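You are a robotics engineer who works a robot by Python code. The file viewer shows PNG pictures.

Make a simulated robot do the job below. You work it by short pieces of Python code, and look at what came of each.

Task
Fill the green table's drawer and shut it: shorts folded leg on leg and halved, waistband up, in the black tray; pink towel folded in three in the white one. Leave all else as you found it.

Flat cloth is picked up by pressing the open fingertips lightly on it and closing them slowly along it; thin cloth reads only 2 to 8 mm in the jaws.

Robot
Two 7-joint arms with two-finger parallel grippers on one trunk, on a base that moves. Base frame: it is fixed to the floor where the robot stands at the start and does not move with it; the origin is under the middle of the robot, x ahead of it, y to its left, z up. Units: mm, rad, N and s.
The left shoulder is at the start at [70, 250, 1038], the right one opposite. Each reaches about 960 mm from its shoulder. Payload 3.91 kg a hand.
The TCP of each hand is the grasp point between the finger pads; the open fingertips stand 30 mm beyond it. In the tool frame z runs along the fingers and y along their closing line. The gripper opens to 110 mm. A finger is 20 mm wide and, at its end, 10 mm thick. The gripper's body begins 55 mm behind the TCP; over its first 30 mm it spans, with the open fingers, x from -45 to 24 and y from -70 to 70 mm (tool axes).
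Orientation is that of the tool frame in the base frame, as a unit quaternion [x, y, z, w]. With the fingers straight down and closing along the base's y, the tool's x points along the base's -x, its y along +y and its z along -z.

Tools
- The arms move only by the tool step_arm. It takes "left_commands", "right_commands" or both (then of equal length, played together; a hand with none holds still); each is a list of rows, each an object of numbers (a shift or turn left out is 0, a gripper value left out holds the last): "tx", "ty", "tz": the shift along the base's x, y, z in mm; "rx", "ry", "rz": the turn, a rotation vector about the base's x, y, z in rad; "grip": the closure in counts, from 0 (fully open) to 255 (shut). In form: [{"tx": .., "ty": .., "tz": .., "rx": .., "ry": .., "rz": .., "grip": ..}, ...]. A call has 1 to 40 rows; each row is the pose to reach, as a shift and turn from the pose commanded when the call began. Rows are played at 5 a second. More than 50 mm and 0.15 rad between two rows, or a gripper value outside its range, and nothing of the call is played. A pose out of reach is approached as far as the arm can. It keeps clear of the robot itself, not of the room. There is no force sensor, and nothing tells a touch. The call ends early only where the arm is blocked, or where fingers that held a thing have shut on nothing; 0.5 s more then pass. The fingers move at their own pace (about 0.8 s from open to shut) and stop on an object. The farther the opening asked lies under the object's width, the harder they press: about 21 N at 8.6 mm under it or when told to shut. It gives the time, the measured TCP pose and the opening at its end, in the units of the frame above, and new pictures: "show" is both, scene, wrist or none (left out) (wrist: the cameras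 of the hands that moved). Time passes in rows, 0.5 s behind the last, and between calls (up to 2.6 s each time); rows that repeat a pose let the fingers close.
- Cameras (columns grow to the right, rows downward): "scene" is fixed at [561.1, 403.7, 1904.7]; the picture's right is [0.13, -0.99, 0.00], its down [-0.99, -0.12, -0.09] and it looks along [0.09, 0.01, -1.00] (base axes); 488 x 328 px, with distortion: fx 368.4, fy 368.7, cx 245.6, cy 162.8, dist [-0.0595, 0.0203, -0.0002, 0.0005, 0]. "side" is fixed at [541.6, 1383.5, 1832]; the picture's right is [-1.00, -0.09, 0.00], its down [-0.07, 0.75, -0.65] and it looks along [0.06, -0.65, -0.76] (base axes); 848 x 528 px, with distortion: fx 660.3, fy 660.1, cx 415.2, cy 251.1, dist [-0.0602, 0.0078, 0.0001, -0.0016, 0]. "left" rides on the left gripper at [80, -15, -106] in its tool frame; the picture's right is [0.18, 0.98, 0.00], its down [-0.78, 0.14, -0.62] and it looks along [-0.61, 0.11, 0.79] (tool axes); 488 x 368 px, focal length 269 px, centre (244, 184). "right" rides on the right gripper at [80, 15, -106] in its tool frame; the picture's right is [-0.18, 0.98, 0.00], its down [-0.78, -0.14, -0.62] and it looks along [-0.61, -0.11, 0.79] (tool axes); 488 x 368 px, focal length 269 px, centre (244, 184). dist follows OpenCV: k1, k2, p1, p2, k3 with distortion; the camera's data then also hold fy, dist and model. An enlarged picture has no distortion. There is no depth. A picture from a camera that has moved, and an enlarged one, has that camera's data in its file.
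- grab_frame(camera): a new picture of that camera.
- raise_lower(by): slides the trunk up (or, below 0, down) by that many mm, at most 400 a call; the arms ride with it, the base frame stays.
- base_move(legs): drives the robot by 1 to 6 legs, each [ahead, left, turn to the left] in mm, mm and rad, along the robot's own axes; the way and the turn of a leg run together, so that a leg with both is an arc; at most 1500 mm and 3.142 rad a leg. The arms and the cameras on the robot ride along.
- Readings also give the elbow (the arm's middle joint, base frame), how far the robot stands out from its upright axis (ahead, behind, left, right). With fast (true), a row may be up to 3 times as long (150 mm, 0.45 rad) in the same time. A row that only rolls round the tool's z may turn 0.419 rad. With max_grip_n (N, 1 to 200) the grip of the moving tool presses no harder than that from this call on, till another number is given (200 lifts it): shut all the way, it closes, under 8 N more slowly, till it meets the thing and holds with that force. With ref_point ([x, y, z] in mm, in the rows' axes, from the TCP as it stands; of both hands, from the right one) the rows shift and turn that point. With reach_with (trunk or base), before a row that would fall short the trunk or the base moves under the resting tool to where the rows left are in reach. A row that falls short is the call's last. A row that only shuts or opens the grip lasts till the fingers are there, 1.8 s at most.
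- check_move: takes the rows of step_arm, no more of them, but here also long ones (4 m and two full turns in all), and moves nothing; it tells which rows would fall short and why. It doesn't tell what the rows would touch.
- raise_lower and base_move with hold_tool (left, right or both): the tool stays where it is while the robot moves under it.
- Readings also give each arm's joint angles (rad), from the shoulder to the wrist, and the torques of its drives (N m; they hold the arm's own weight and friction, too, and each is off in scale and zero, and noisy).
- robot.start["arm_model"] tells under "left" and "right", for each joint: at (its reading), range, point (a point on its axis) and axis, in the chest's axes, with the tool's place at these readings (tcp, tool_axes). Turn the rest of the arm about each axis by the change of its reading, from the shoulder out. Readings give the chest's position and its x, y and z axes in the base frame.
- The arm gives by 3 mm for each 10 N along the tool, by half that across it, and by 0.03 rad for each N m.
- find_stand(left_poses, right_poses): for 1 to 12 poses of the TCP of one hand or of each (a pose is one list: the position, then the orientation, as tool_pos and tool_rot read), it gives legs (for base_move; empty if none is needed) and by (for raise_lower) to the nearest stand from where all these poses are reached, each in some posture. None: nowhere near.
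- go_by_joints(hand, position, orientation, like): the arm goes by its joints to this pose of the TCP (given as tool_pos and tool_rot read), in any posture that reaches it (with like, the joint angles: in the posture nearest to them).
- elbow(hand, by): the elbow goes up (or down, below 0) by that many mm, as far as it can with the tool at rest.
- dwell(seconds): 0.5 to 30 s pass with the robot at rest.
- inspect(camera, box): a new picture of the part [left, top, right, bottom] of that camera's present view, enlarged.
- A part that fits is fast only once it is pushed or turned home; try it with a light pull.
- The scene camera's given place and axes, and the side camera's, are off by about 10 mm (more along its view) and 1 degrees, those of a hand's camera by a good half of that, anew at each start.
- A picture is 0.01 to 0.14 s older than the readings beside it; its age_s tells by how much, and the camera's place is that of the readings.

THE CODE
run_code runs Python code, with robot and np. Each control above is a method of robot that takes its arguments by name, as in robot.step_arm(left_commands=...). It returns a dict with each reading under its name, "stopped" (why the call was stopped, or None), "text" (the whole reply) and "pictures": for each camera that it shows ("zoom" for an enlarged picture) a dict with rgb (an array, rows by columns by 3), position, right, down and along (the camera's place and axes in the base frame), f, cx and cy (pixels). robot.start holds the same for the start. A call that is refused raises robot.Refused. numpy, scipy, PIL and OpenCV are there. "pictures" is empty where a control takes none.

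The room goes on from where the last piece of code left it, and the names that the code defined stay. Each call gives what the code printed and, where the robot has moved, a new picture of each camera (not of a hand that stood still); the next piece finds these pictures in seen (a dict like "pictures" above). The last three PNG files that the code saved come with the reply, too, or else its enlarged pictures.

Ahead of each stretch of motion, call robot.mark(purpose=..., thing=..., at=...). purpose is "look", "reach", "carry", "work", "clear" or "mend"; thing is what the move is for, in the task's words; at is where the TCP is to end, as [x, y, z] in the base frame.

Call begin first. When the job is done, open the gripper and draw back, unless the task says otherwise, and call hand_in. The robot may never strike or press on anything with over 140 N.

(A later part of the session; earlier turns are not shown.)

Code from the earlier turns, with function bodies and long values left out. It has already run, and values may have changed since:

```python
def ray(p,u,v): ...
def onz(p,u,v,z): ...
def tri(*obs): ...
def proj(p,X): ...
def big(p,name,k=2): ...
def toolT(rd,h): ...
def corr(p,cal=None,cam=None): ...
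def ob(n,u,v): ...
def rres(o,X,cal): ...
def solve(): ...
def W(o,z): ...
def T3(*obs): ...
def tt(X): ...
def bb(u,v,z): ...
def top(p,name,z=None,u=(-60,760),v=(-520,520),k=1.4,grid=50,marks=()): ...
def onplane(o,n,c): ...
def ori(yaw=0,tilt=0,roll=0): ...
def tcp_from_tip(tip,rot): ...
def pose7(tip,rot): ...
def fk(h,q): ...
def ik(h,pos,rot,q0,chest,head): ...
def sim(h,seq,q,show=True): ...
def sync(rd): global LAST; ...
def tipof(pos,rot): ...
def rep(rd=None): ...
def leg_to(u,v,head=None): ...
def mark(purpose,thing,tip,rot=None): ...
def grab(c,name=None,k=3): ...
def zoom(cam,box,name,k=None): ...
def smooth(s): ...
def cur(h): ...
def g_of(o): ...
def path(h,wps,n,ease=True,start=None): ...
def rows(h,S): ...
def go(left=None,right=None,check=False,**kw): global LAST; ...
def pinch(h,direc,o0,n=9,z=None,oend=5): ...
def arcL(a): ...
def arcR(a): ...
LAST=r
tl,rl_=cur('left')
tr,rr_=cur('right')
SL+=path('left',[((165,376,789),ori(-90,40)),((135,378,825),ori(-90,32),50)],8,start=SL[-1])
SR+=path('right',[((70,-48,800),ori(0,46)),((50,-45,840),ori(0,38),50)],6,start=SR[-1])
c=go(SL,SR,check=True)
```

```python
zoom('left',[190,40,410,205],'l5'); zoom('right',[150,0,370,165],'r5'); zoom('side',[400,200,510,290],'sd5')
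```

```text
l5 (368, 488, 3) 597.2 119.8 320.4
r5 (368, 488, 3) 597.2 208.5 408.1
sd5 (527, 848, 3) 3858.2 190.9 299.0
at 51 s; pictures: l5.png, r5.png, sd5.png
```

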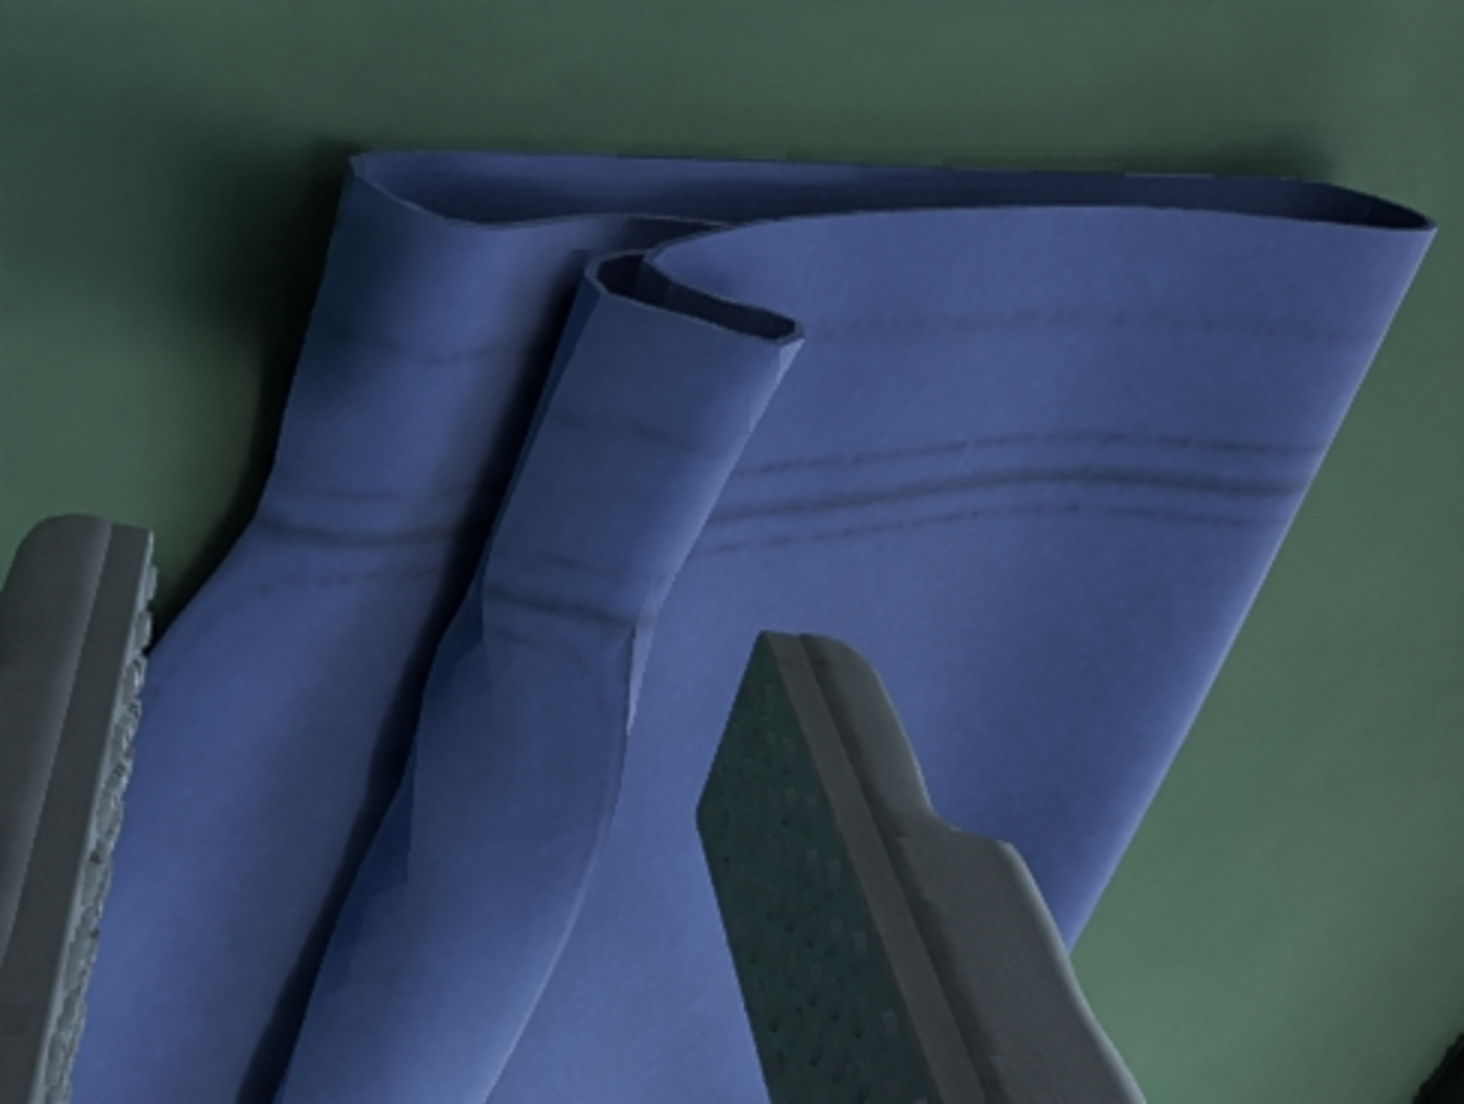

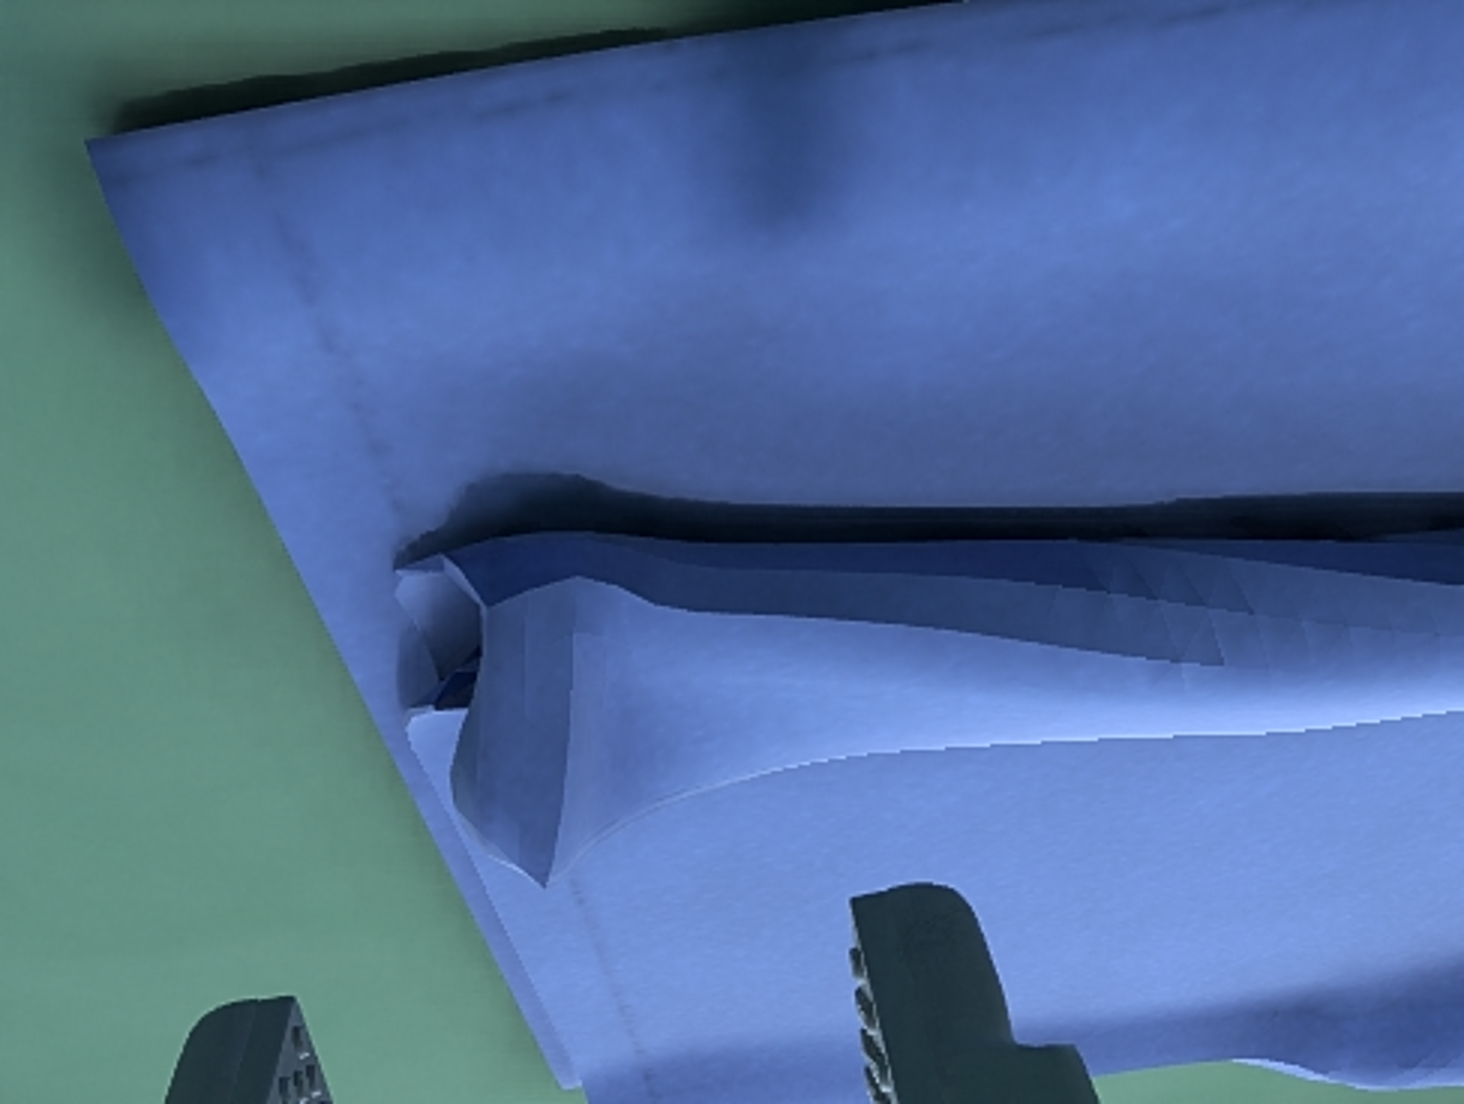

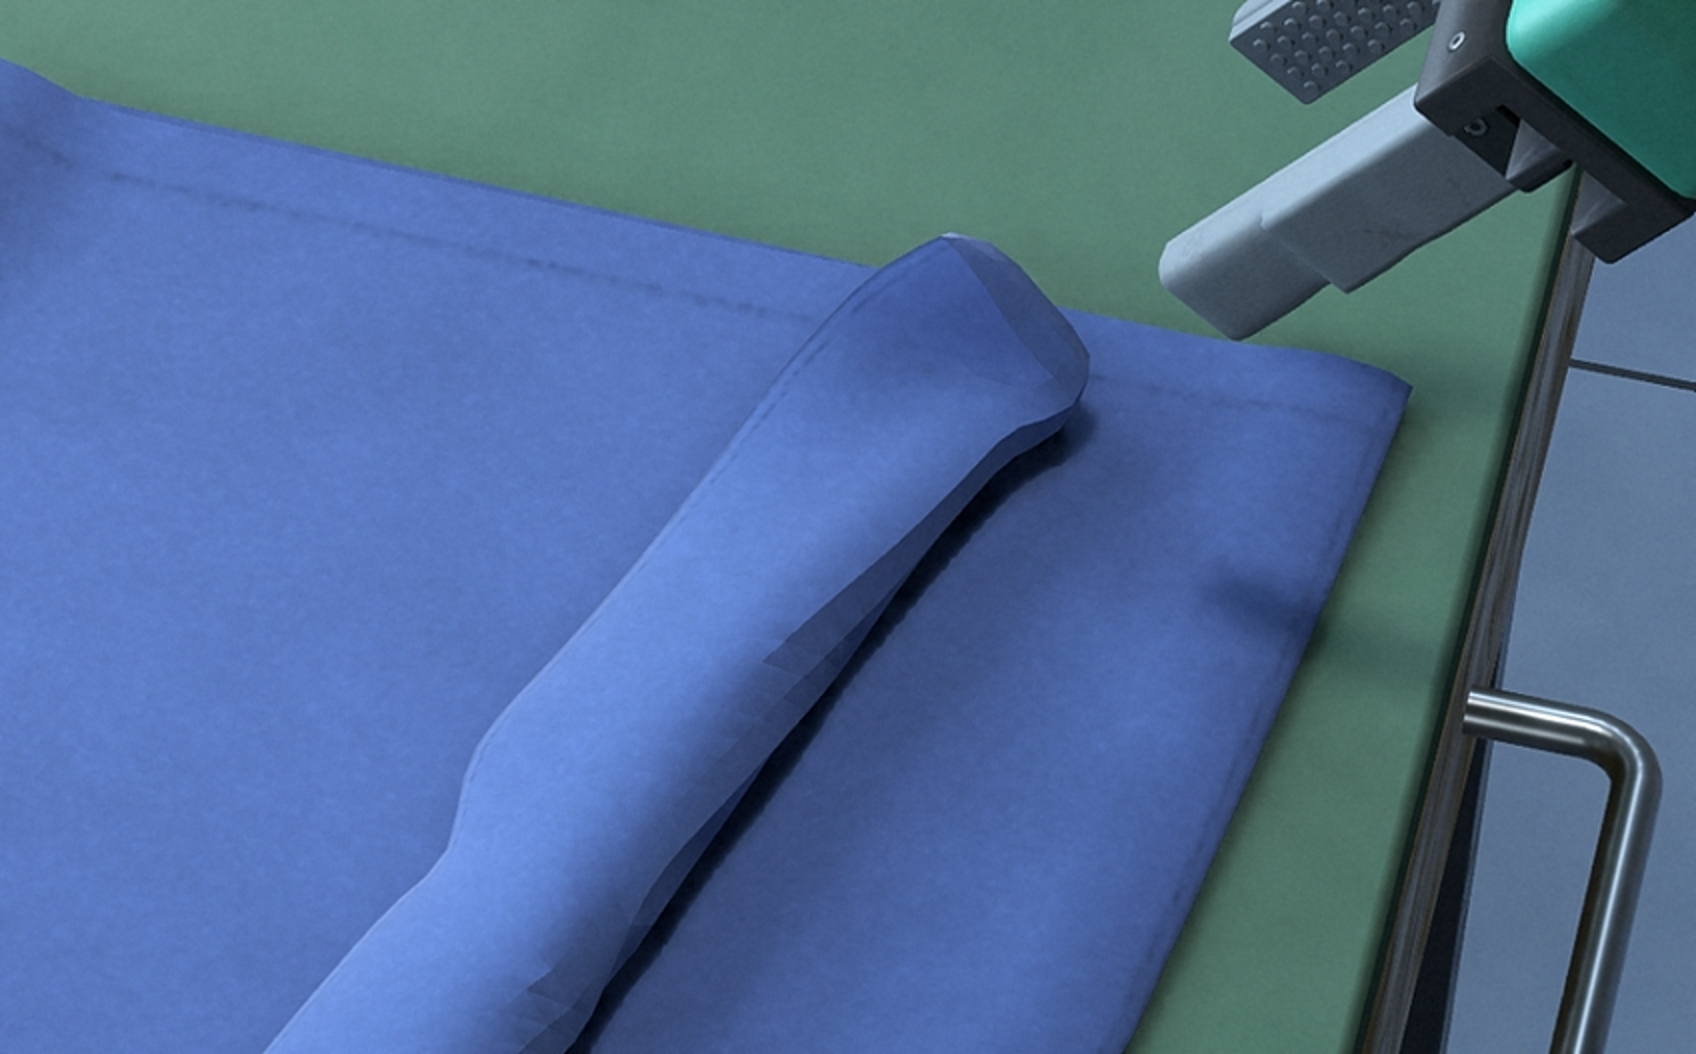

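```python
zoom('scene',[185,165,265,235],'sc5'); zoom('scene',[75,115,155,185],'sc6'); zoom('side',[340,345,440,415],'sd6')
```

```text
sc5 (327, 488, 3) 1718.1 340.5 -10.4
sc6 (327, 488, 3) 1701.7 853.6 223.5
sd6 (527, 848, 3) 4924.7 612.2 -701.4
at 51 s; pictures: sc5.png, sc6.png, sd6.png
```

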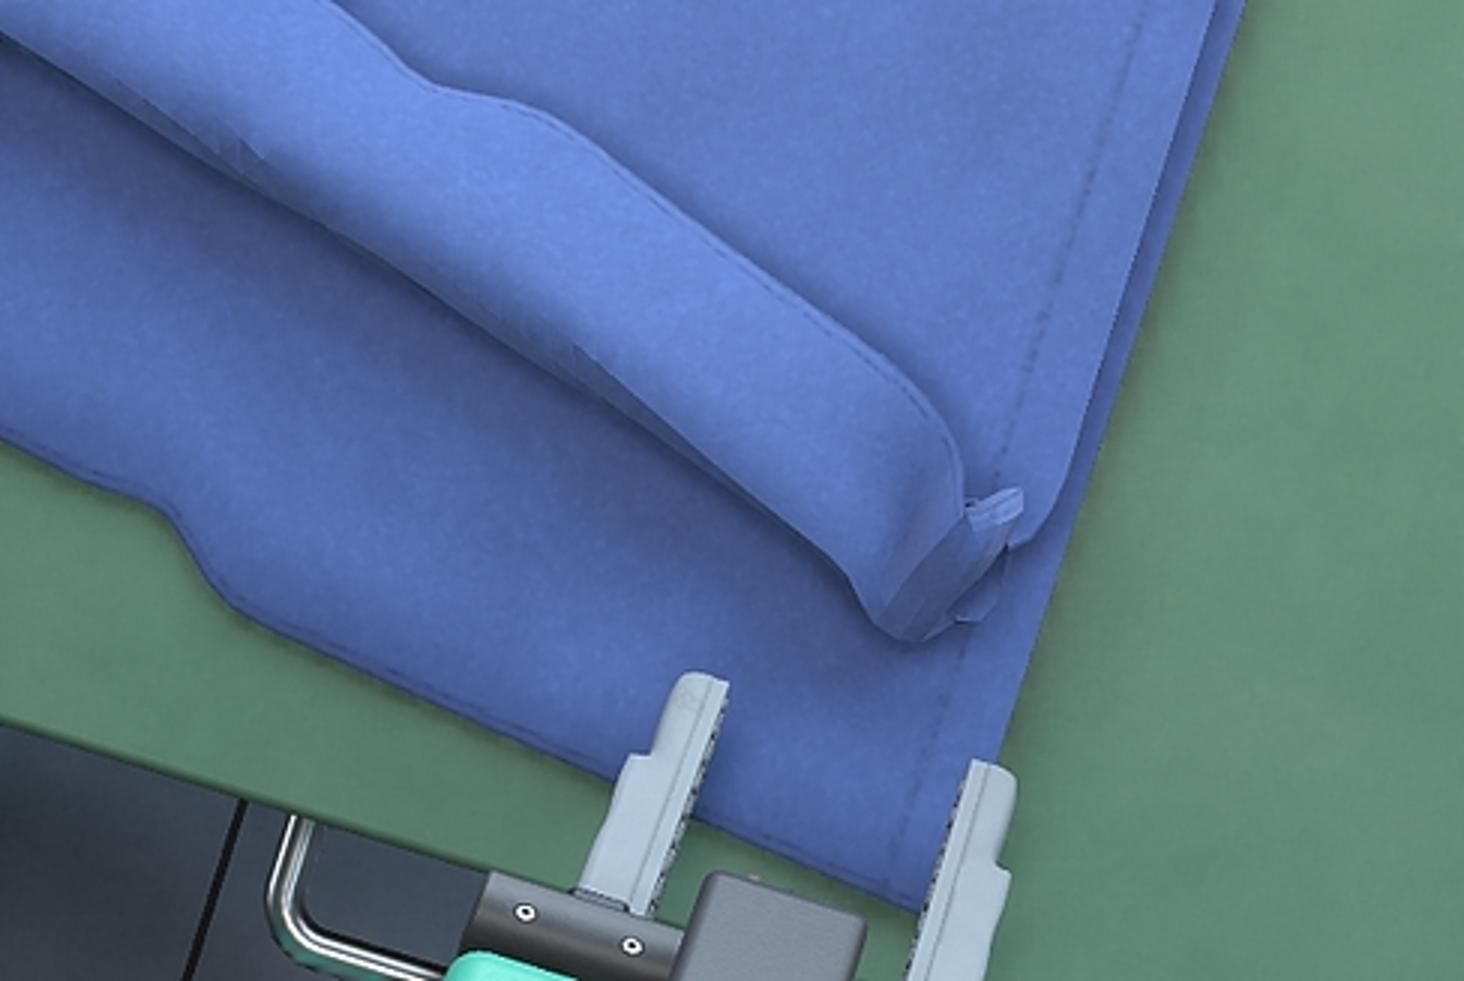

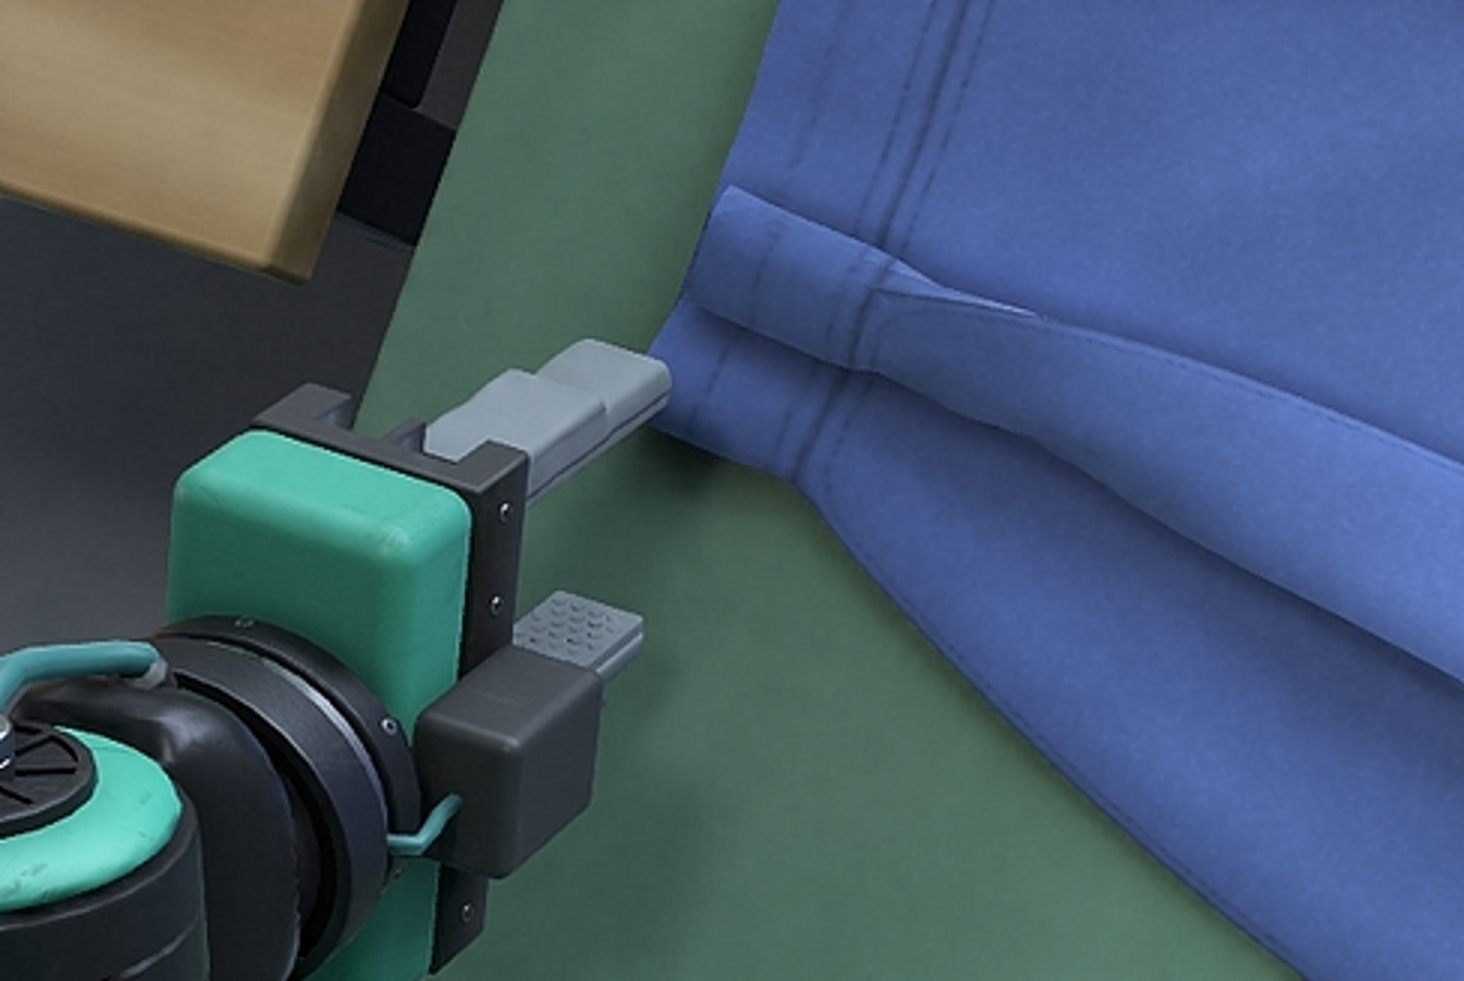

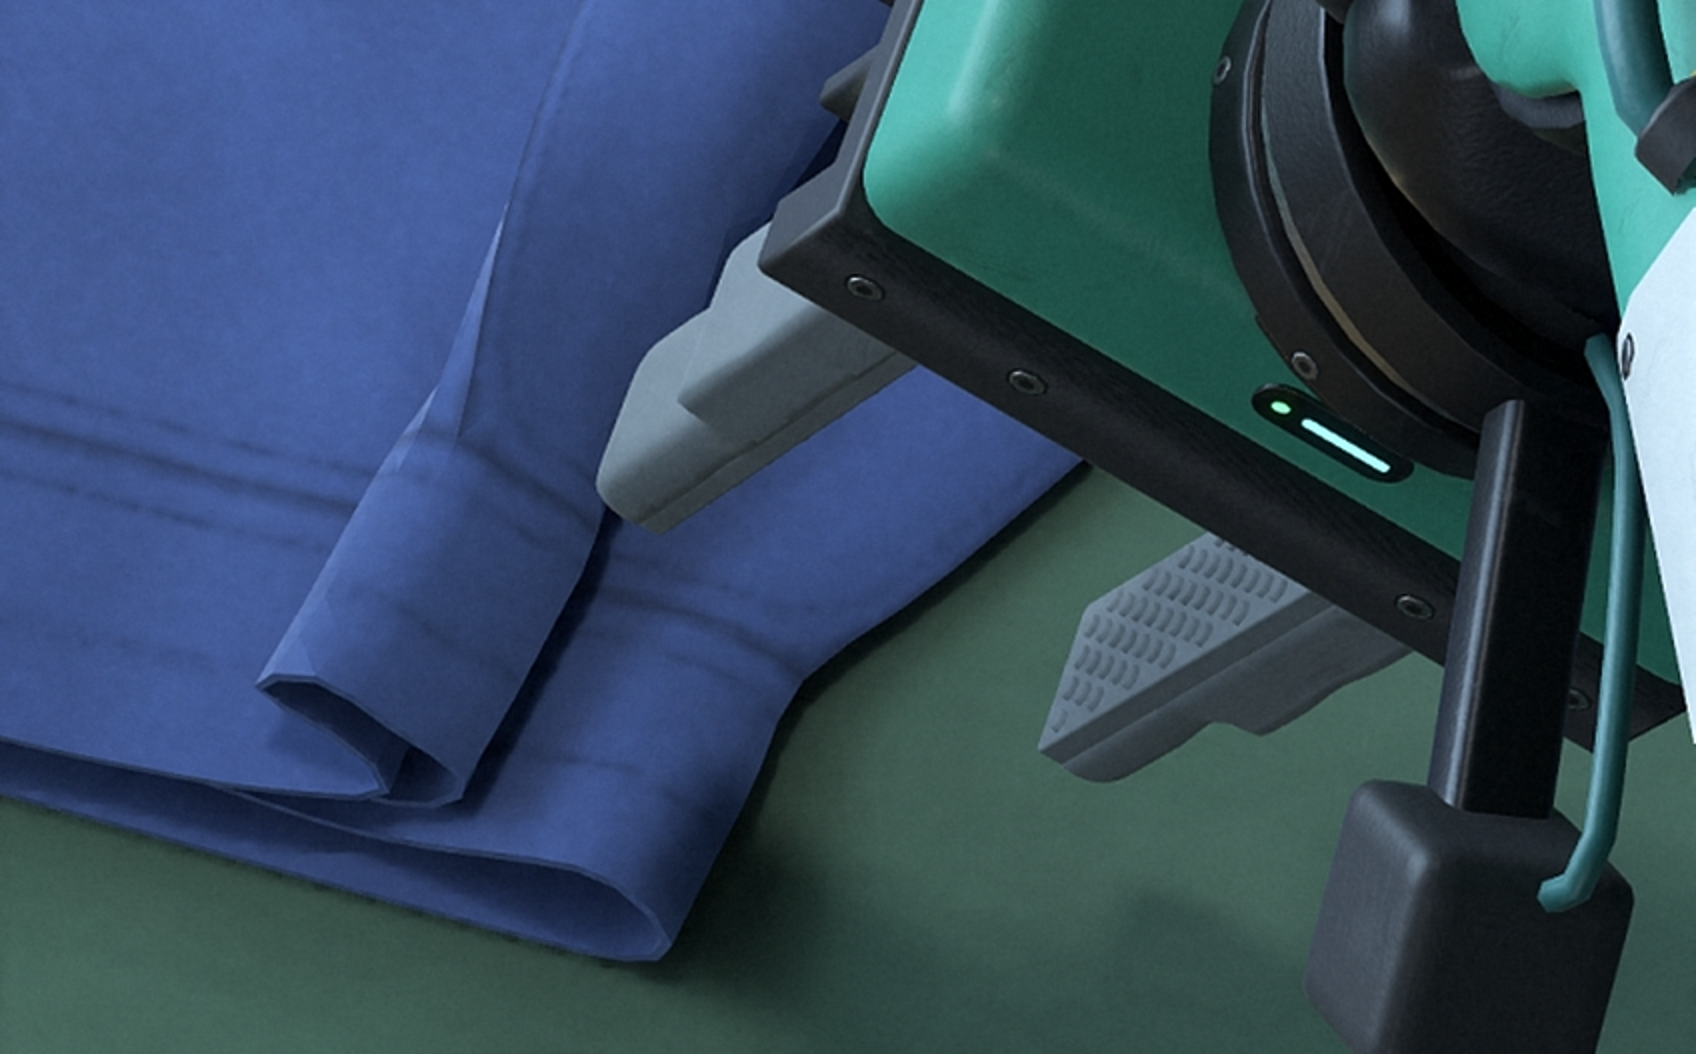

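```python
def TT(*obs): X,e=T3(*obs); return tt(X),e
print('flap waist corner',TT(ob('sc6',730,186),ob('sd6',257,684)),TT(ob('sc6',730,186),ob('l5',803,335)))
print('flap notch',TT(ob('sc5',430,86),ob('sd5',447,852)),TT(ob('sc5',545,112),ob('sd5',475,757)))
print('kink',TT(ob('sc5',968,515),ob('sd5',945,236)),TT(ob('sc5',968,515),ob('r5',545,887)))
print('lower hem corner',TT(ob('r5',87,142),ob('sd5',1412,387)))
pl,Rl=toolT(LAST,'left'); pr,Rr_=toolT(LAST,'right')
print('L fingertip',TT(ob('sc6',562,591),ob('sd6',1038,747)),tt(pl+Rl@[10,-25.2,30]),TT(ob('sc6',643,616),ob('sd6',1087,607)),tt(pl+Rl@[-10,-25.2,30]))
print('R fingertip',TT(ob('sc5',975,759),ob('sd5',1229,40)),tt(pr+Rr_@[-10,-24.9,30]))
```

```text
flap waist corner (array([206.1, 388. , 781.2]), [0.6, 0.6]) (array([207. , 388.7, 786.5]), [3.3, 3.3])
flap notch (array([160.1,  84.7, 768.3]), [0.8, 0.8]) (array([162.1,  59.2, 764.2]), [0.7, 0.7])
kink (array([104.5, -56.4, 798.5]), [0.3, 0.3]) (array([104.3, -55.7, 799. ]), [0.7, 0.7])
lower hem corner (array([ 18. , -76. , 761.8]), [0.0, 0.0])
L fingertip (array([109.7, 383.8, 806.1]), [0.7, 0.7]) [113.4 387.7 812.3] (array([109.4, 365.2, 806.6]), [0.5, 0.5]) [113.4 367.7 812.3]
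R fingertip (array([ 58.2, -72.2, 846.5]), [0.3, 0.3]) [ 57.6 -69.8 847.2]
at 51 s; pictures: none, as the robot has not moved
```

```python
mark('mend','shorts, brush the turned-back seam flat',(120,305,795))
rl=ori(-8,0); rr=ori(-16,0)
SL=path('left',[((200,325,838),ori(-35,8),100),((228,308,800),ori(-10,0),110),((228,308,770),rl,110)],16)
SR=path('right',[((130,5,845),ori(-10,12),100),((165,27,805),rr,110),((165,27,763),rr,110)],16)
c=go(SL,SR,check=True)
if 'every row' in c['text']: r=go(SL,SR)
zoom('side',[260,170,560,430],'sd4')
```

```text
left n 16 max step 19.0 0.125
right n 16 max step 19.8 0.068
every row is in reach
t 54.3 stopped None base [-460.   156.9] 0.011 chest z 1038.5
  left tip [227.4 307.9 770.8] err [-0.6 -0.1  0.8] rot 0.006 open 109.4 q [1.756, 0.417, -2.005, 1.333, 1.826, -1.271, 0.695] tau [34.62, -1.17, 12.31, -3.25, 0.09, 0.09, 0.05]
  right tip [164.1  26.3 763.5] err [-0.9 -0.7  0.5] rot 0.006 open 108.8 q [1.557, 0.557, -1.686, 1.599, -1.592, 1.443, -1.812] tau [23.4, 0.03, 8.77, -0.1, 0.07, 0.18, -0.08]
sd4 (527, 848, 3) 1328.0 434.0 163.9
at 54 s; pictures: scene, right, left, side, sd4.png
```

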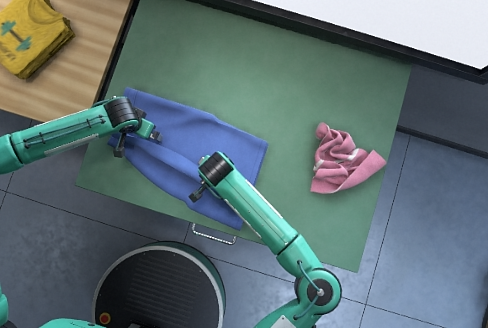

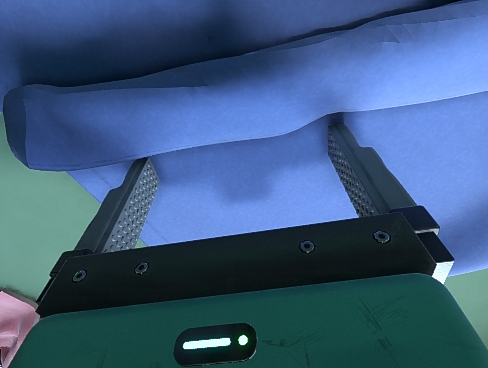

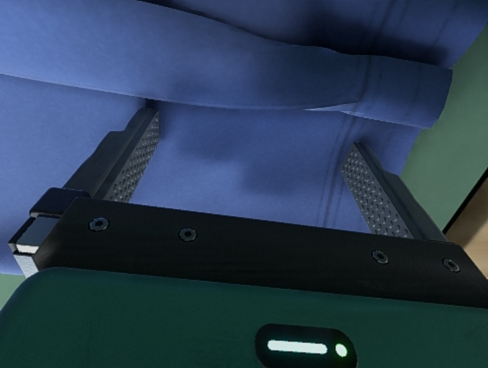

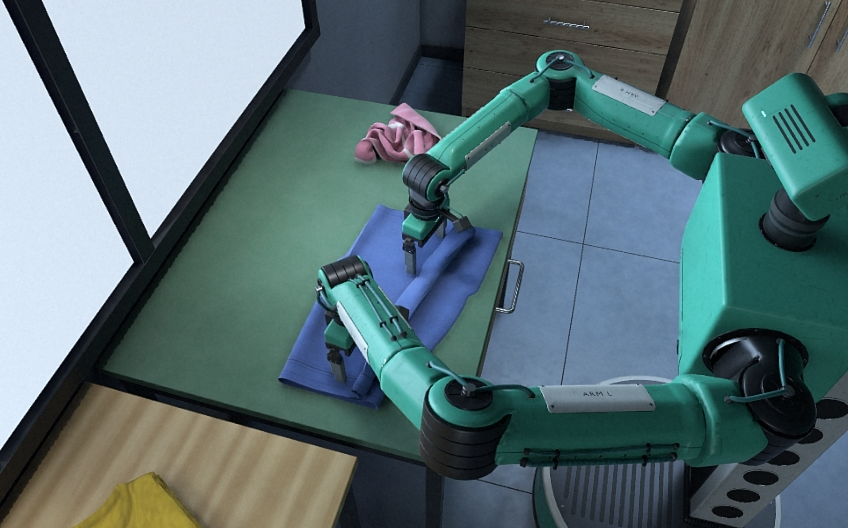

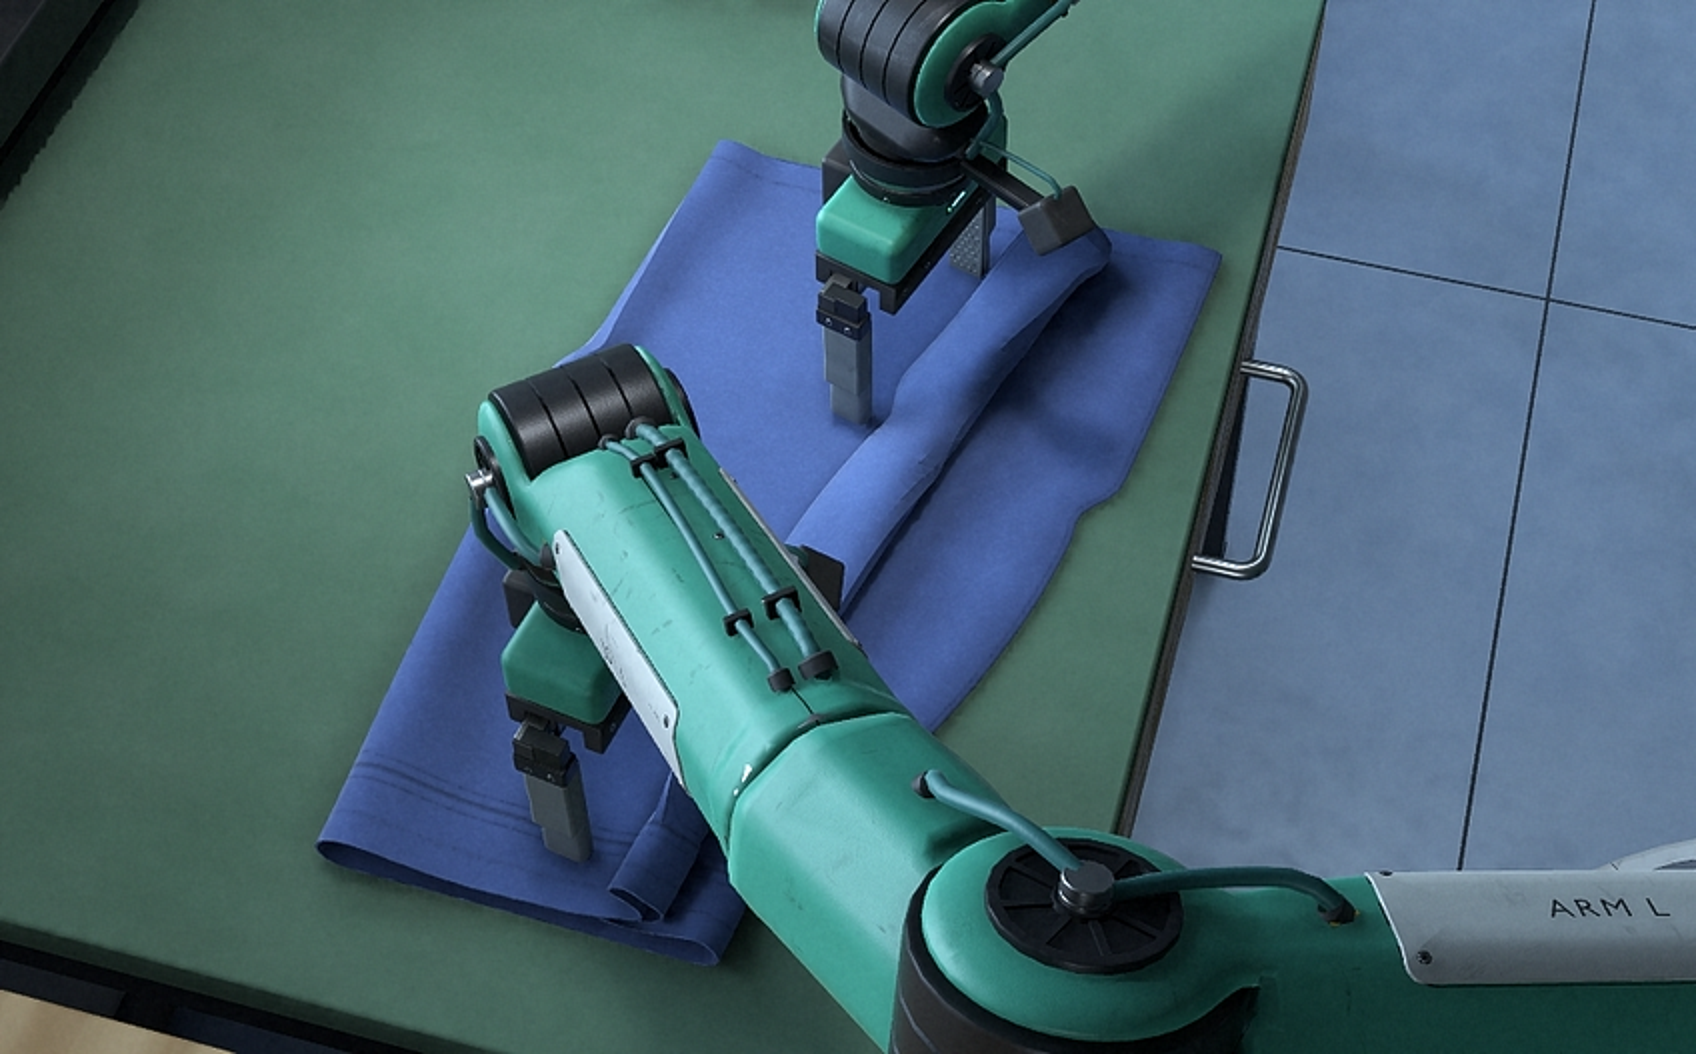

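```python
SL=path('left',[((205,308,771),rl),((175,310,782),rl),((155,312,786),rl)],8)
SR=path('right',[((145,27,764),rr),((115,27,775),rr),((90,27,781),rr)],8)
r=go(SL,SR)
zoom('side',[260,170,560,430],'sd4')
```

```text
t 56.4 stopped None base [-460.   156.9] 0.011 chest z 1037.4
  left tip [154.3 311.8 785.6] err [-0.7 -0.2 -0.4] rot 0.002 open 109.4 q [1.834, 0.534, -2.021, 1.637, 1.784, -1.25, 0.867] tau [30.85, -1.5, 13.4, -3.12, 0.17, -0.19, 0.03]
  right tip [ 90.4  27.  781.8] err [0.4 0.  0.8] rot 0.006 open 108.8 q [1.602, 0.642, -1.698, 1.861, -1.585, 1.454, -1.637] tau [20.62, -0.11, 8.67, -0.02, -0.02, 0.15, -0.09]
sd4 (527, 848, 3) 1328.0 434.0 163.9
at 56 s; pictures: scene, right, left, side, sd4.png
```

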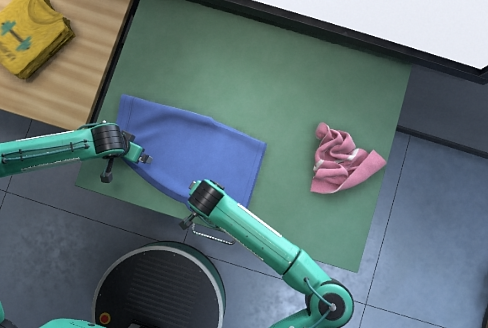

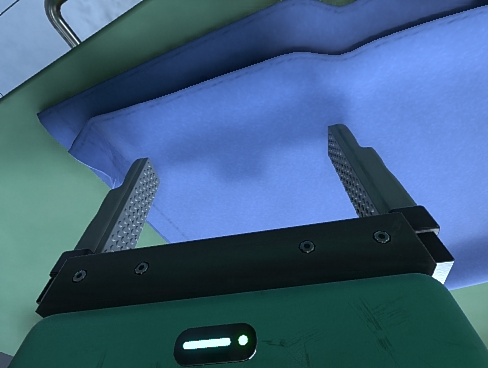

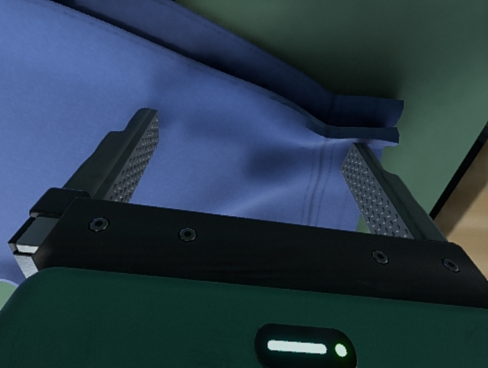

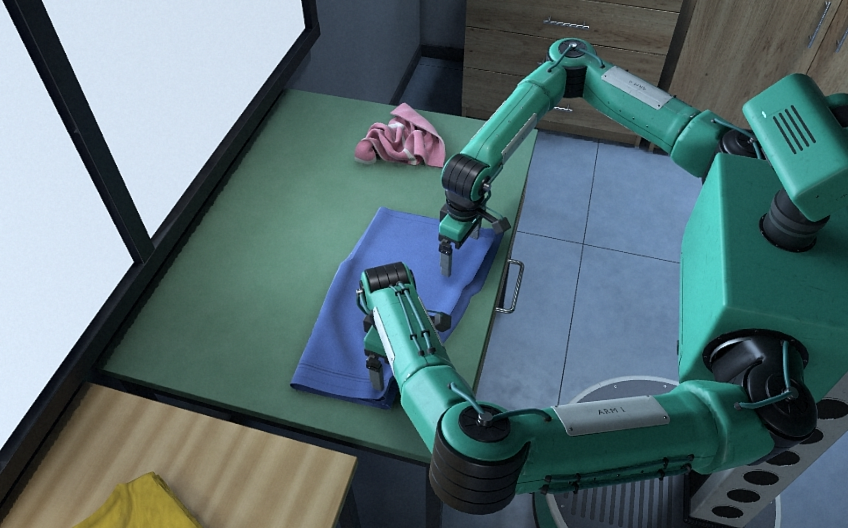

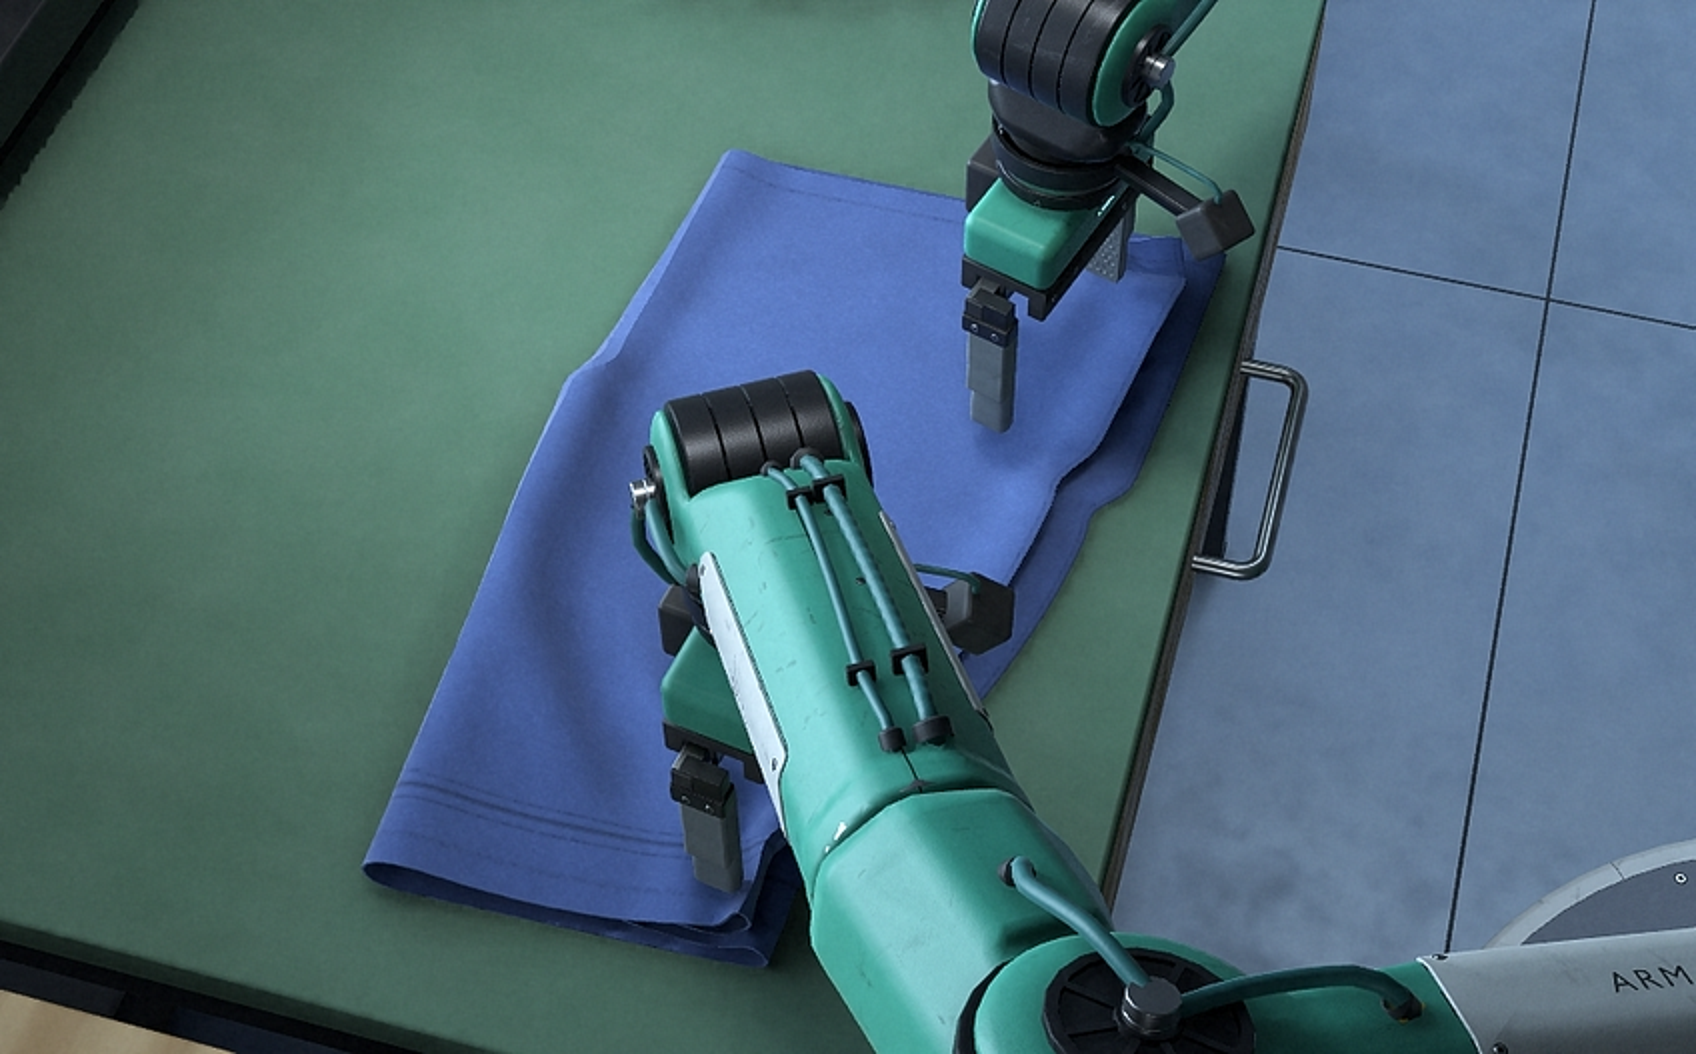

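```python
zoom('left',[230,30,450,195],'l5',2); zoom('side',[345,365,425,420],'sd6',1); top(grab('scene'),'top',u=(-60,500),v=(-200,480),k=1.6);
```

```text
l5 (368, 488, 3) 597.2 31.1 342.6
sd6 (527, 848, 3) 6267.2 711.1 -1083.7
at 56 s; pictures: l5.png, sd6.png, top.png
```

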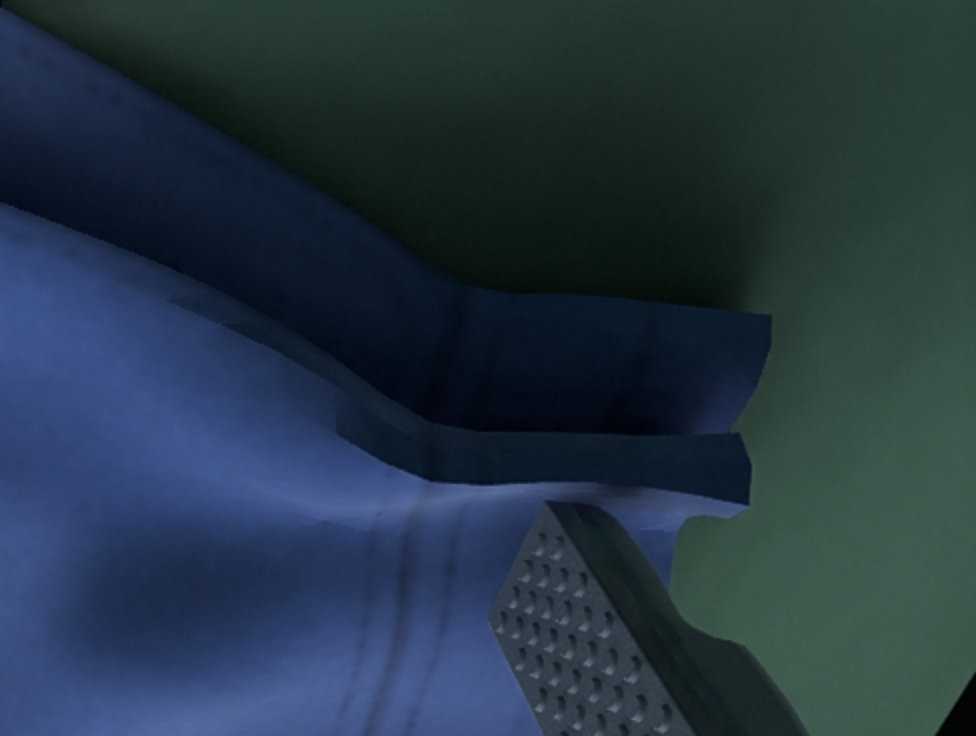

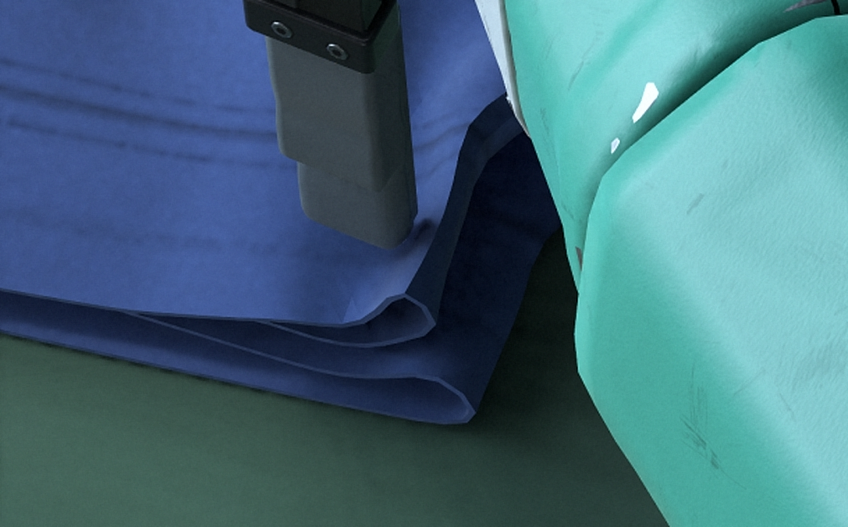

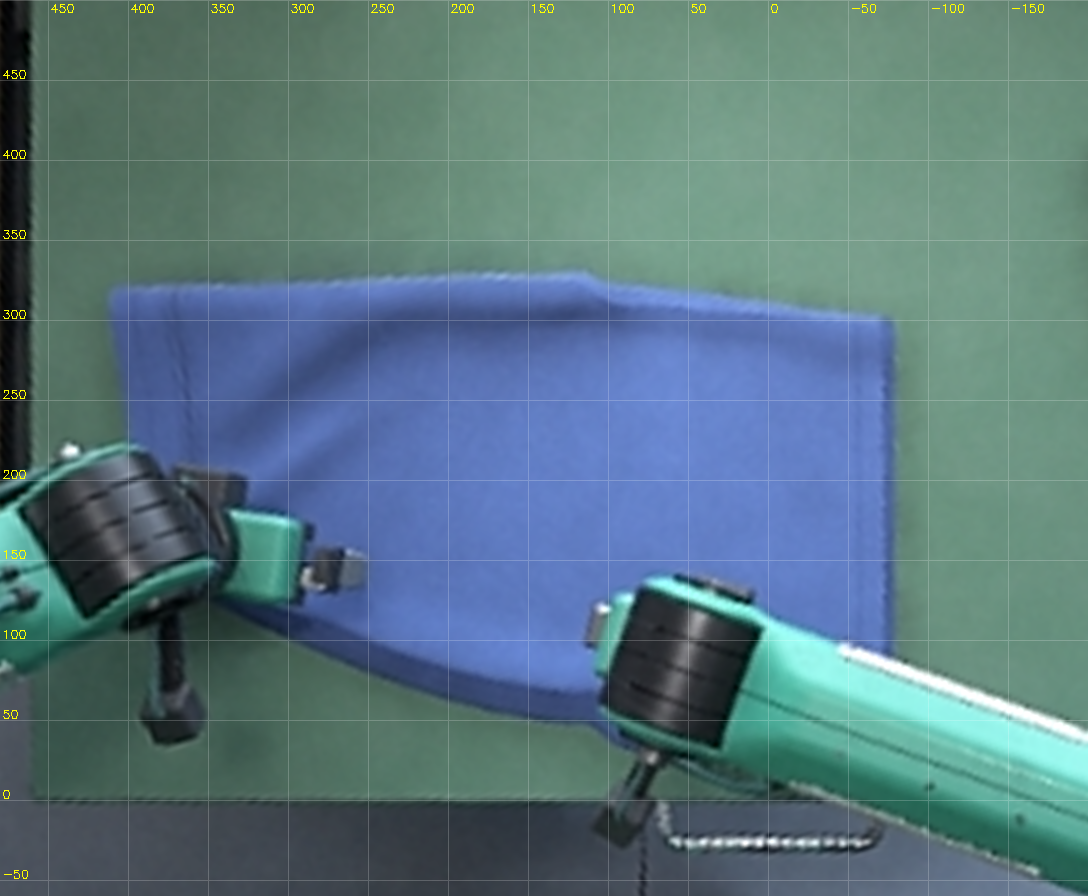

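```python
rl=ori(-20,0); rr=ori(-10,0)
SL=path('left',[((147,314,798),ori(-14,0)),((136,316,792),rl),((134,316,770),rl)],7)
SR=path('right',[((75,22,792),ori(-13,0)),((60,16,786),rr),((58,16,764),rr)],7)
SL+=path('left',[((136,316,815),rl)],4,start=SL[-1]); SR+=path('right',[((56,16,815),rr)],4,start=SR[-1])
r=go(SL,SR)
zoom('side',[260,170,560,430],'sd4')
```

```text
t 59.1 stopped None base [-460.   156.9] 0.011 chest z 1037.8
  left tip [135.4 316.4 814.9] err [-0.6  0.4 -0.1] rot 0.005 open 109.4 q [1.883, 0.574, -2.002, 1.709, 1.801, -1.29, 0.689] tau [30.09, -1.78, 13.96, -3.78, 0.13, -0.11, 0.03]
  right tip [ 55.8  15.8 815.4] err [-0.2 -0.2  0.4] rot 0.007 open 108.8 q [1.641, 0.703, -1.656, 1.977, -1.536, 1.51, -1.691] tau [19.73, -1.11, 8.5, -1.04, 0.12, 0.24, -0.11]
sd4 (527, 848, 3) 1328.0 434.0 163.9
at 59 s; pictures: scene, right, left, side, sd4.png
```

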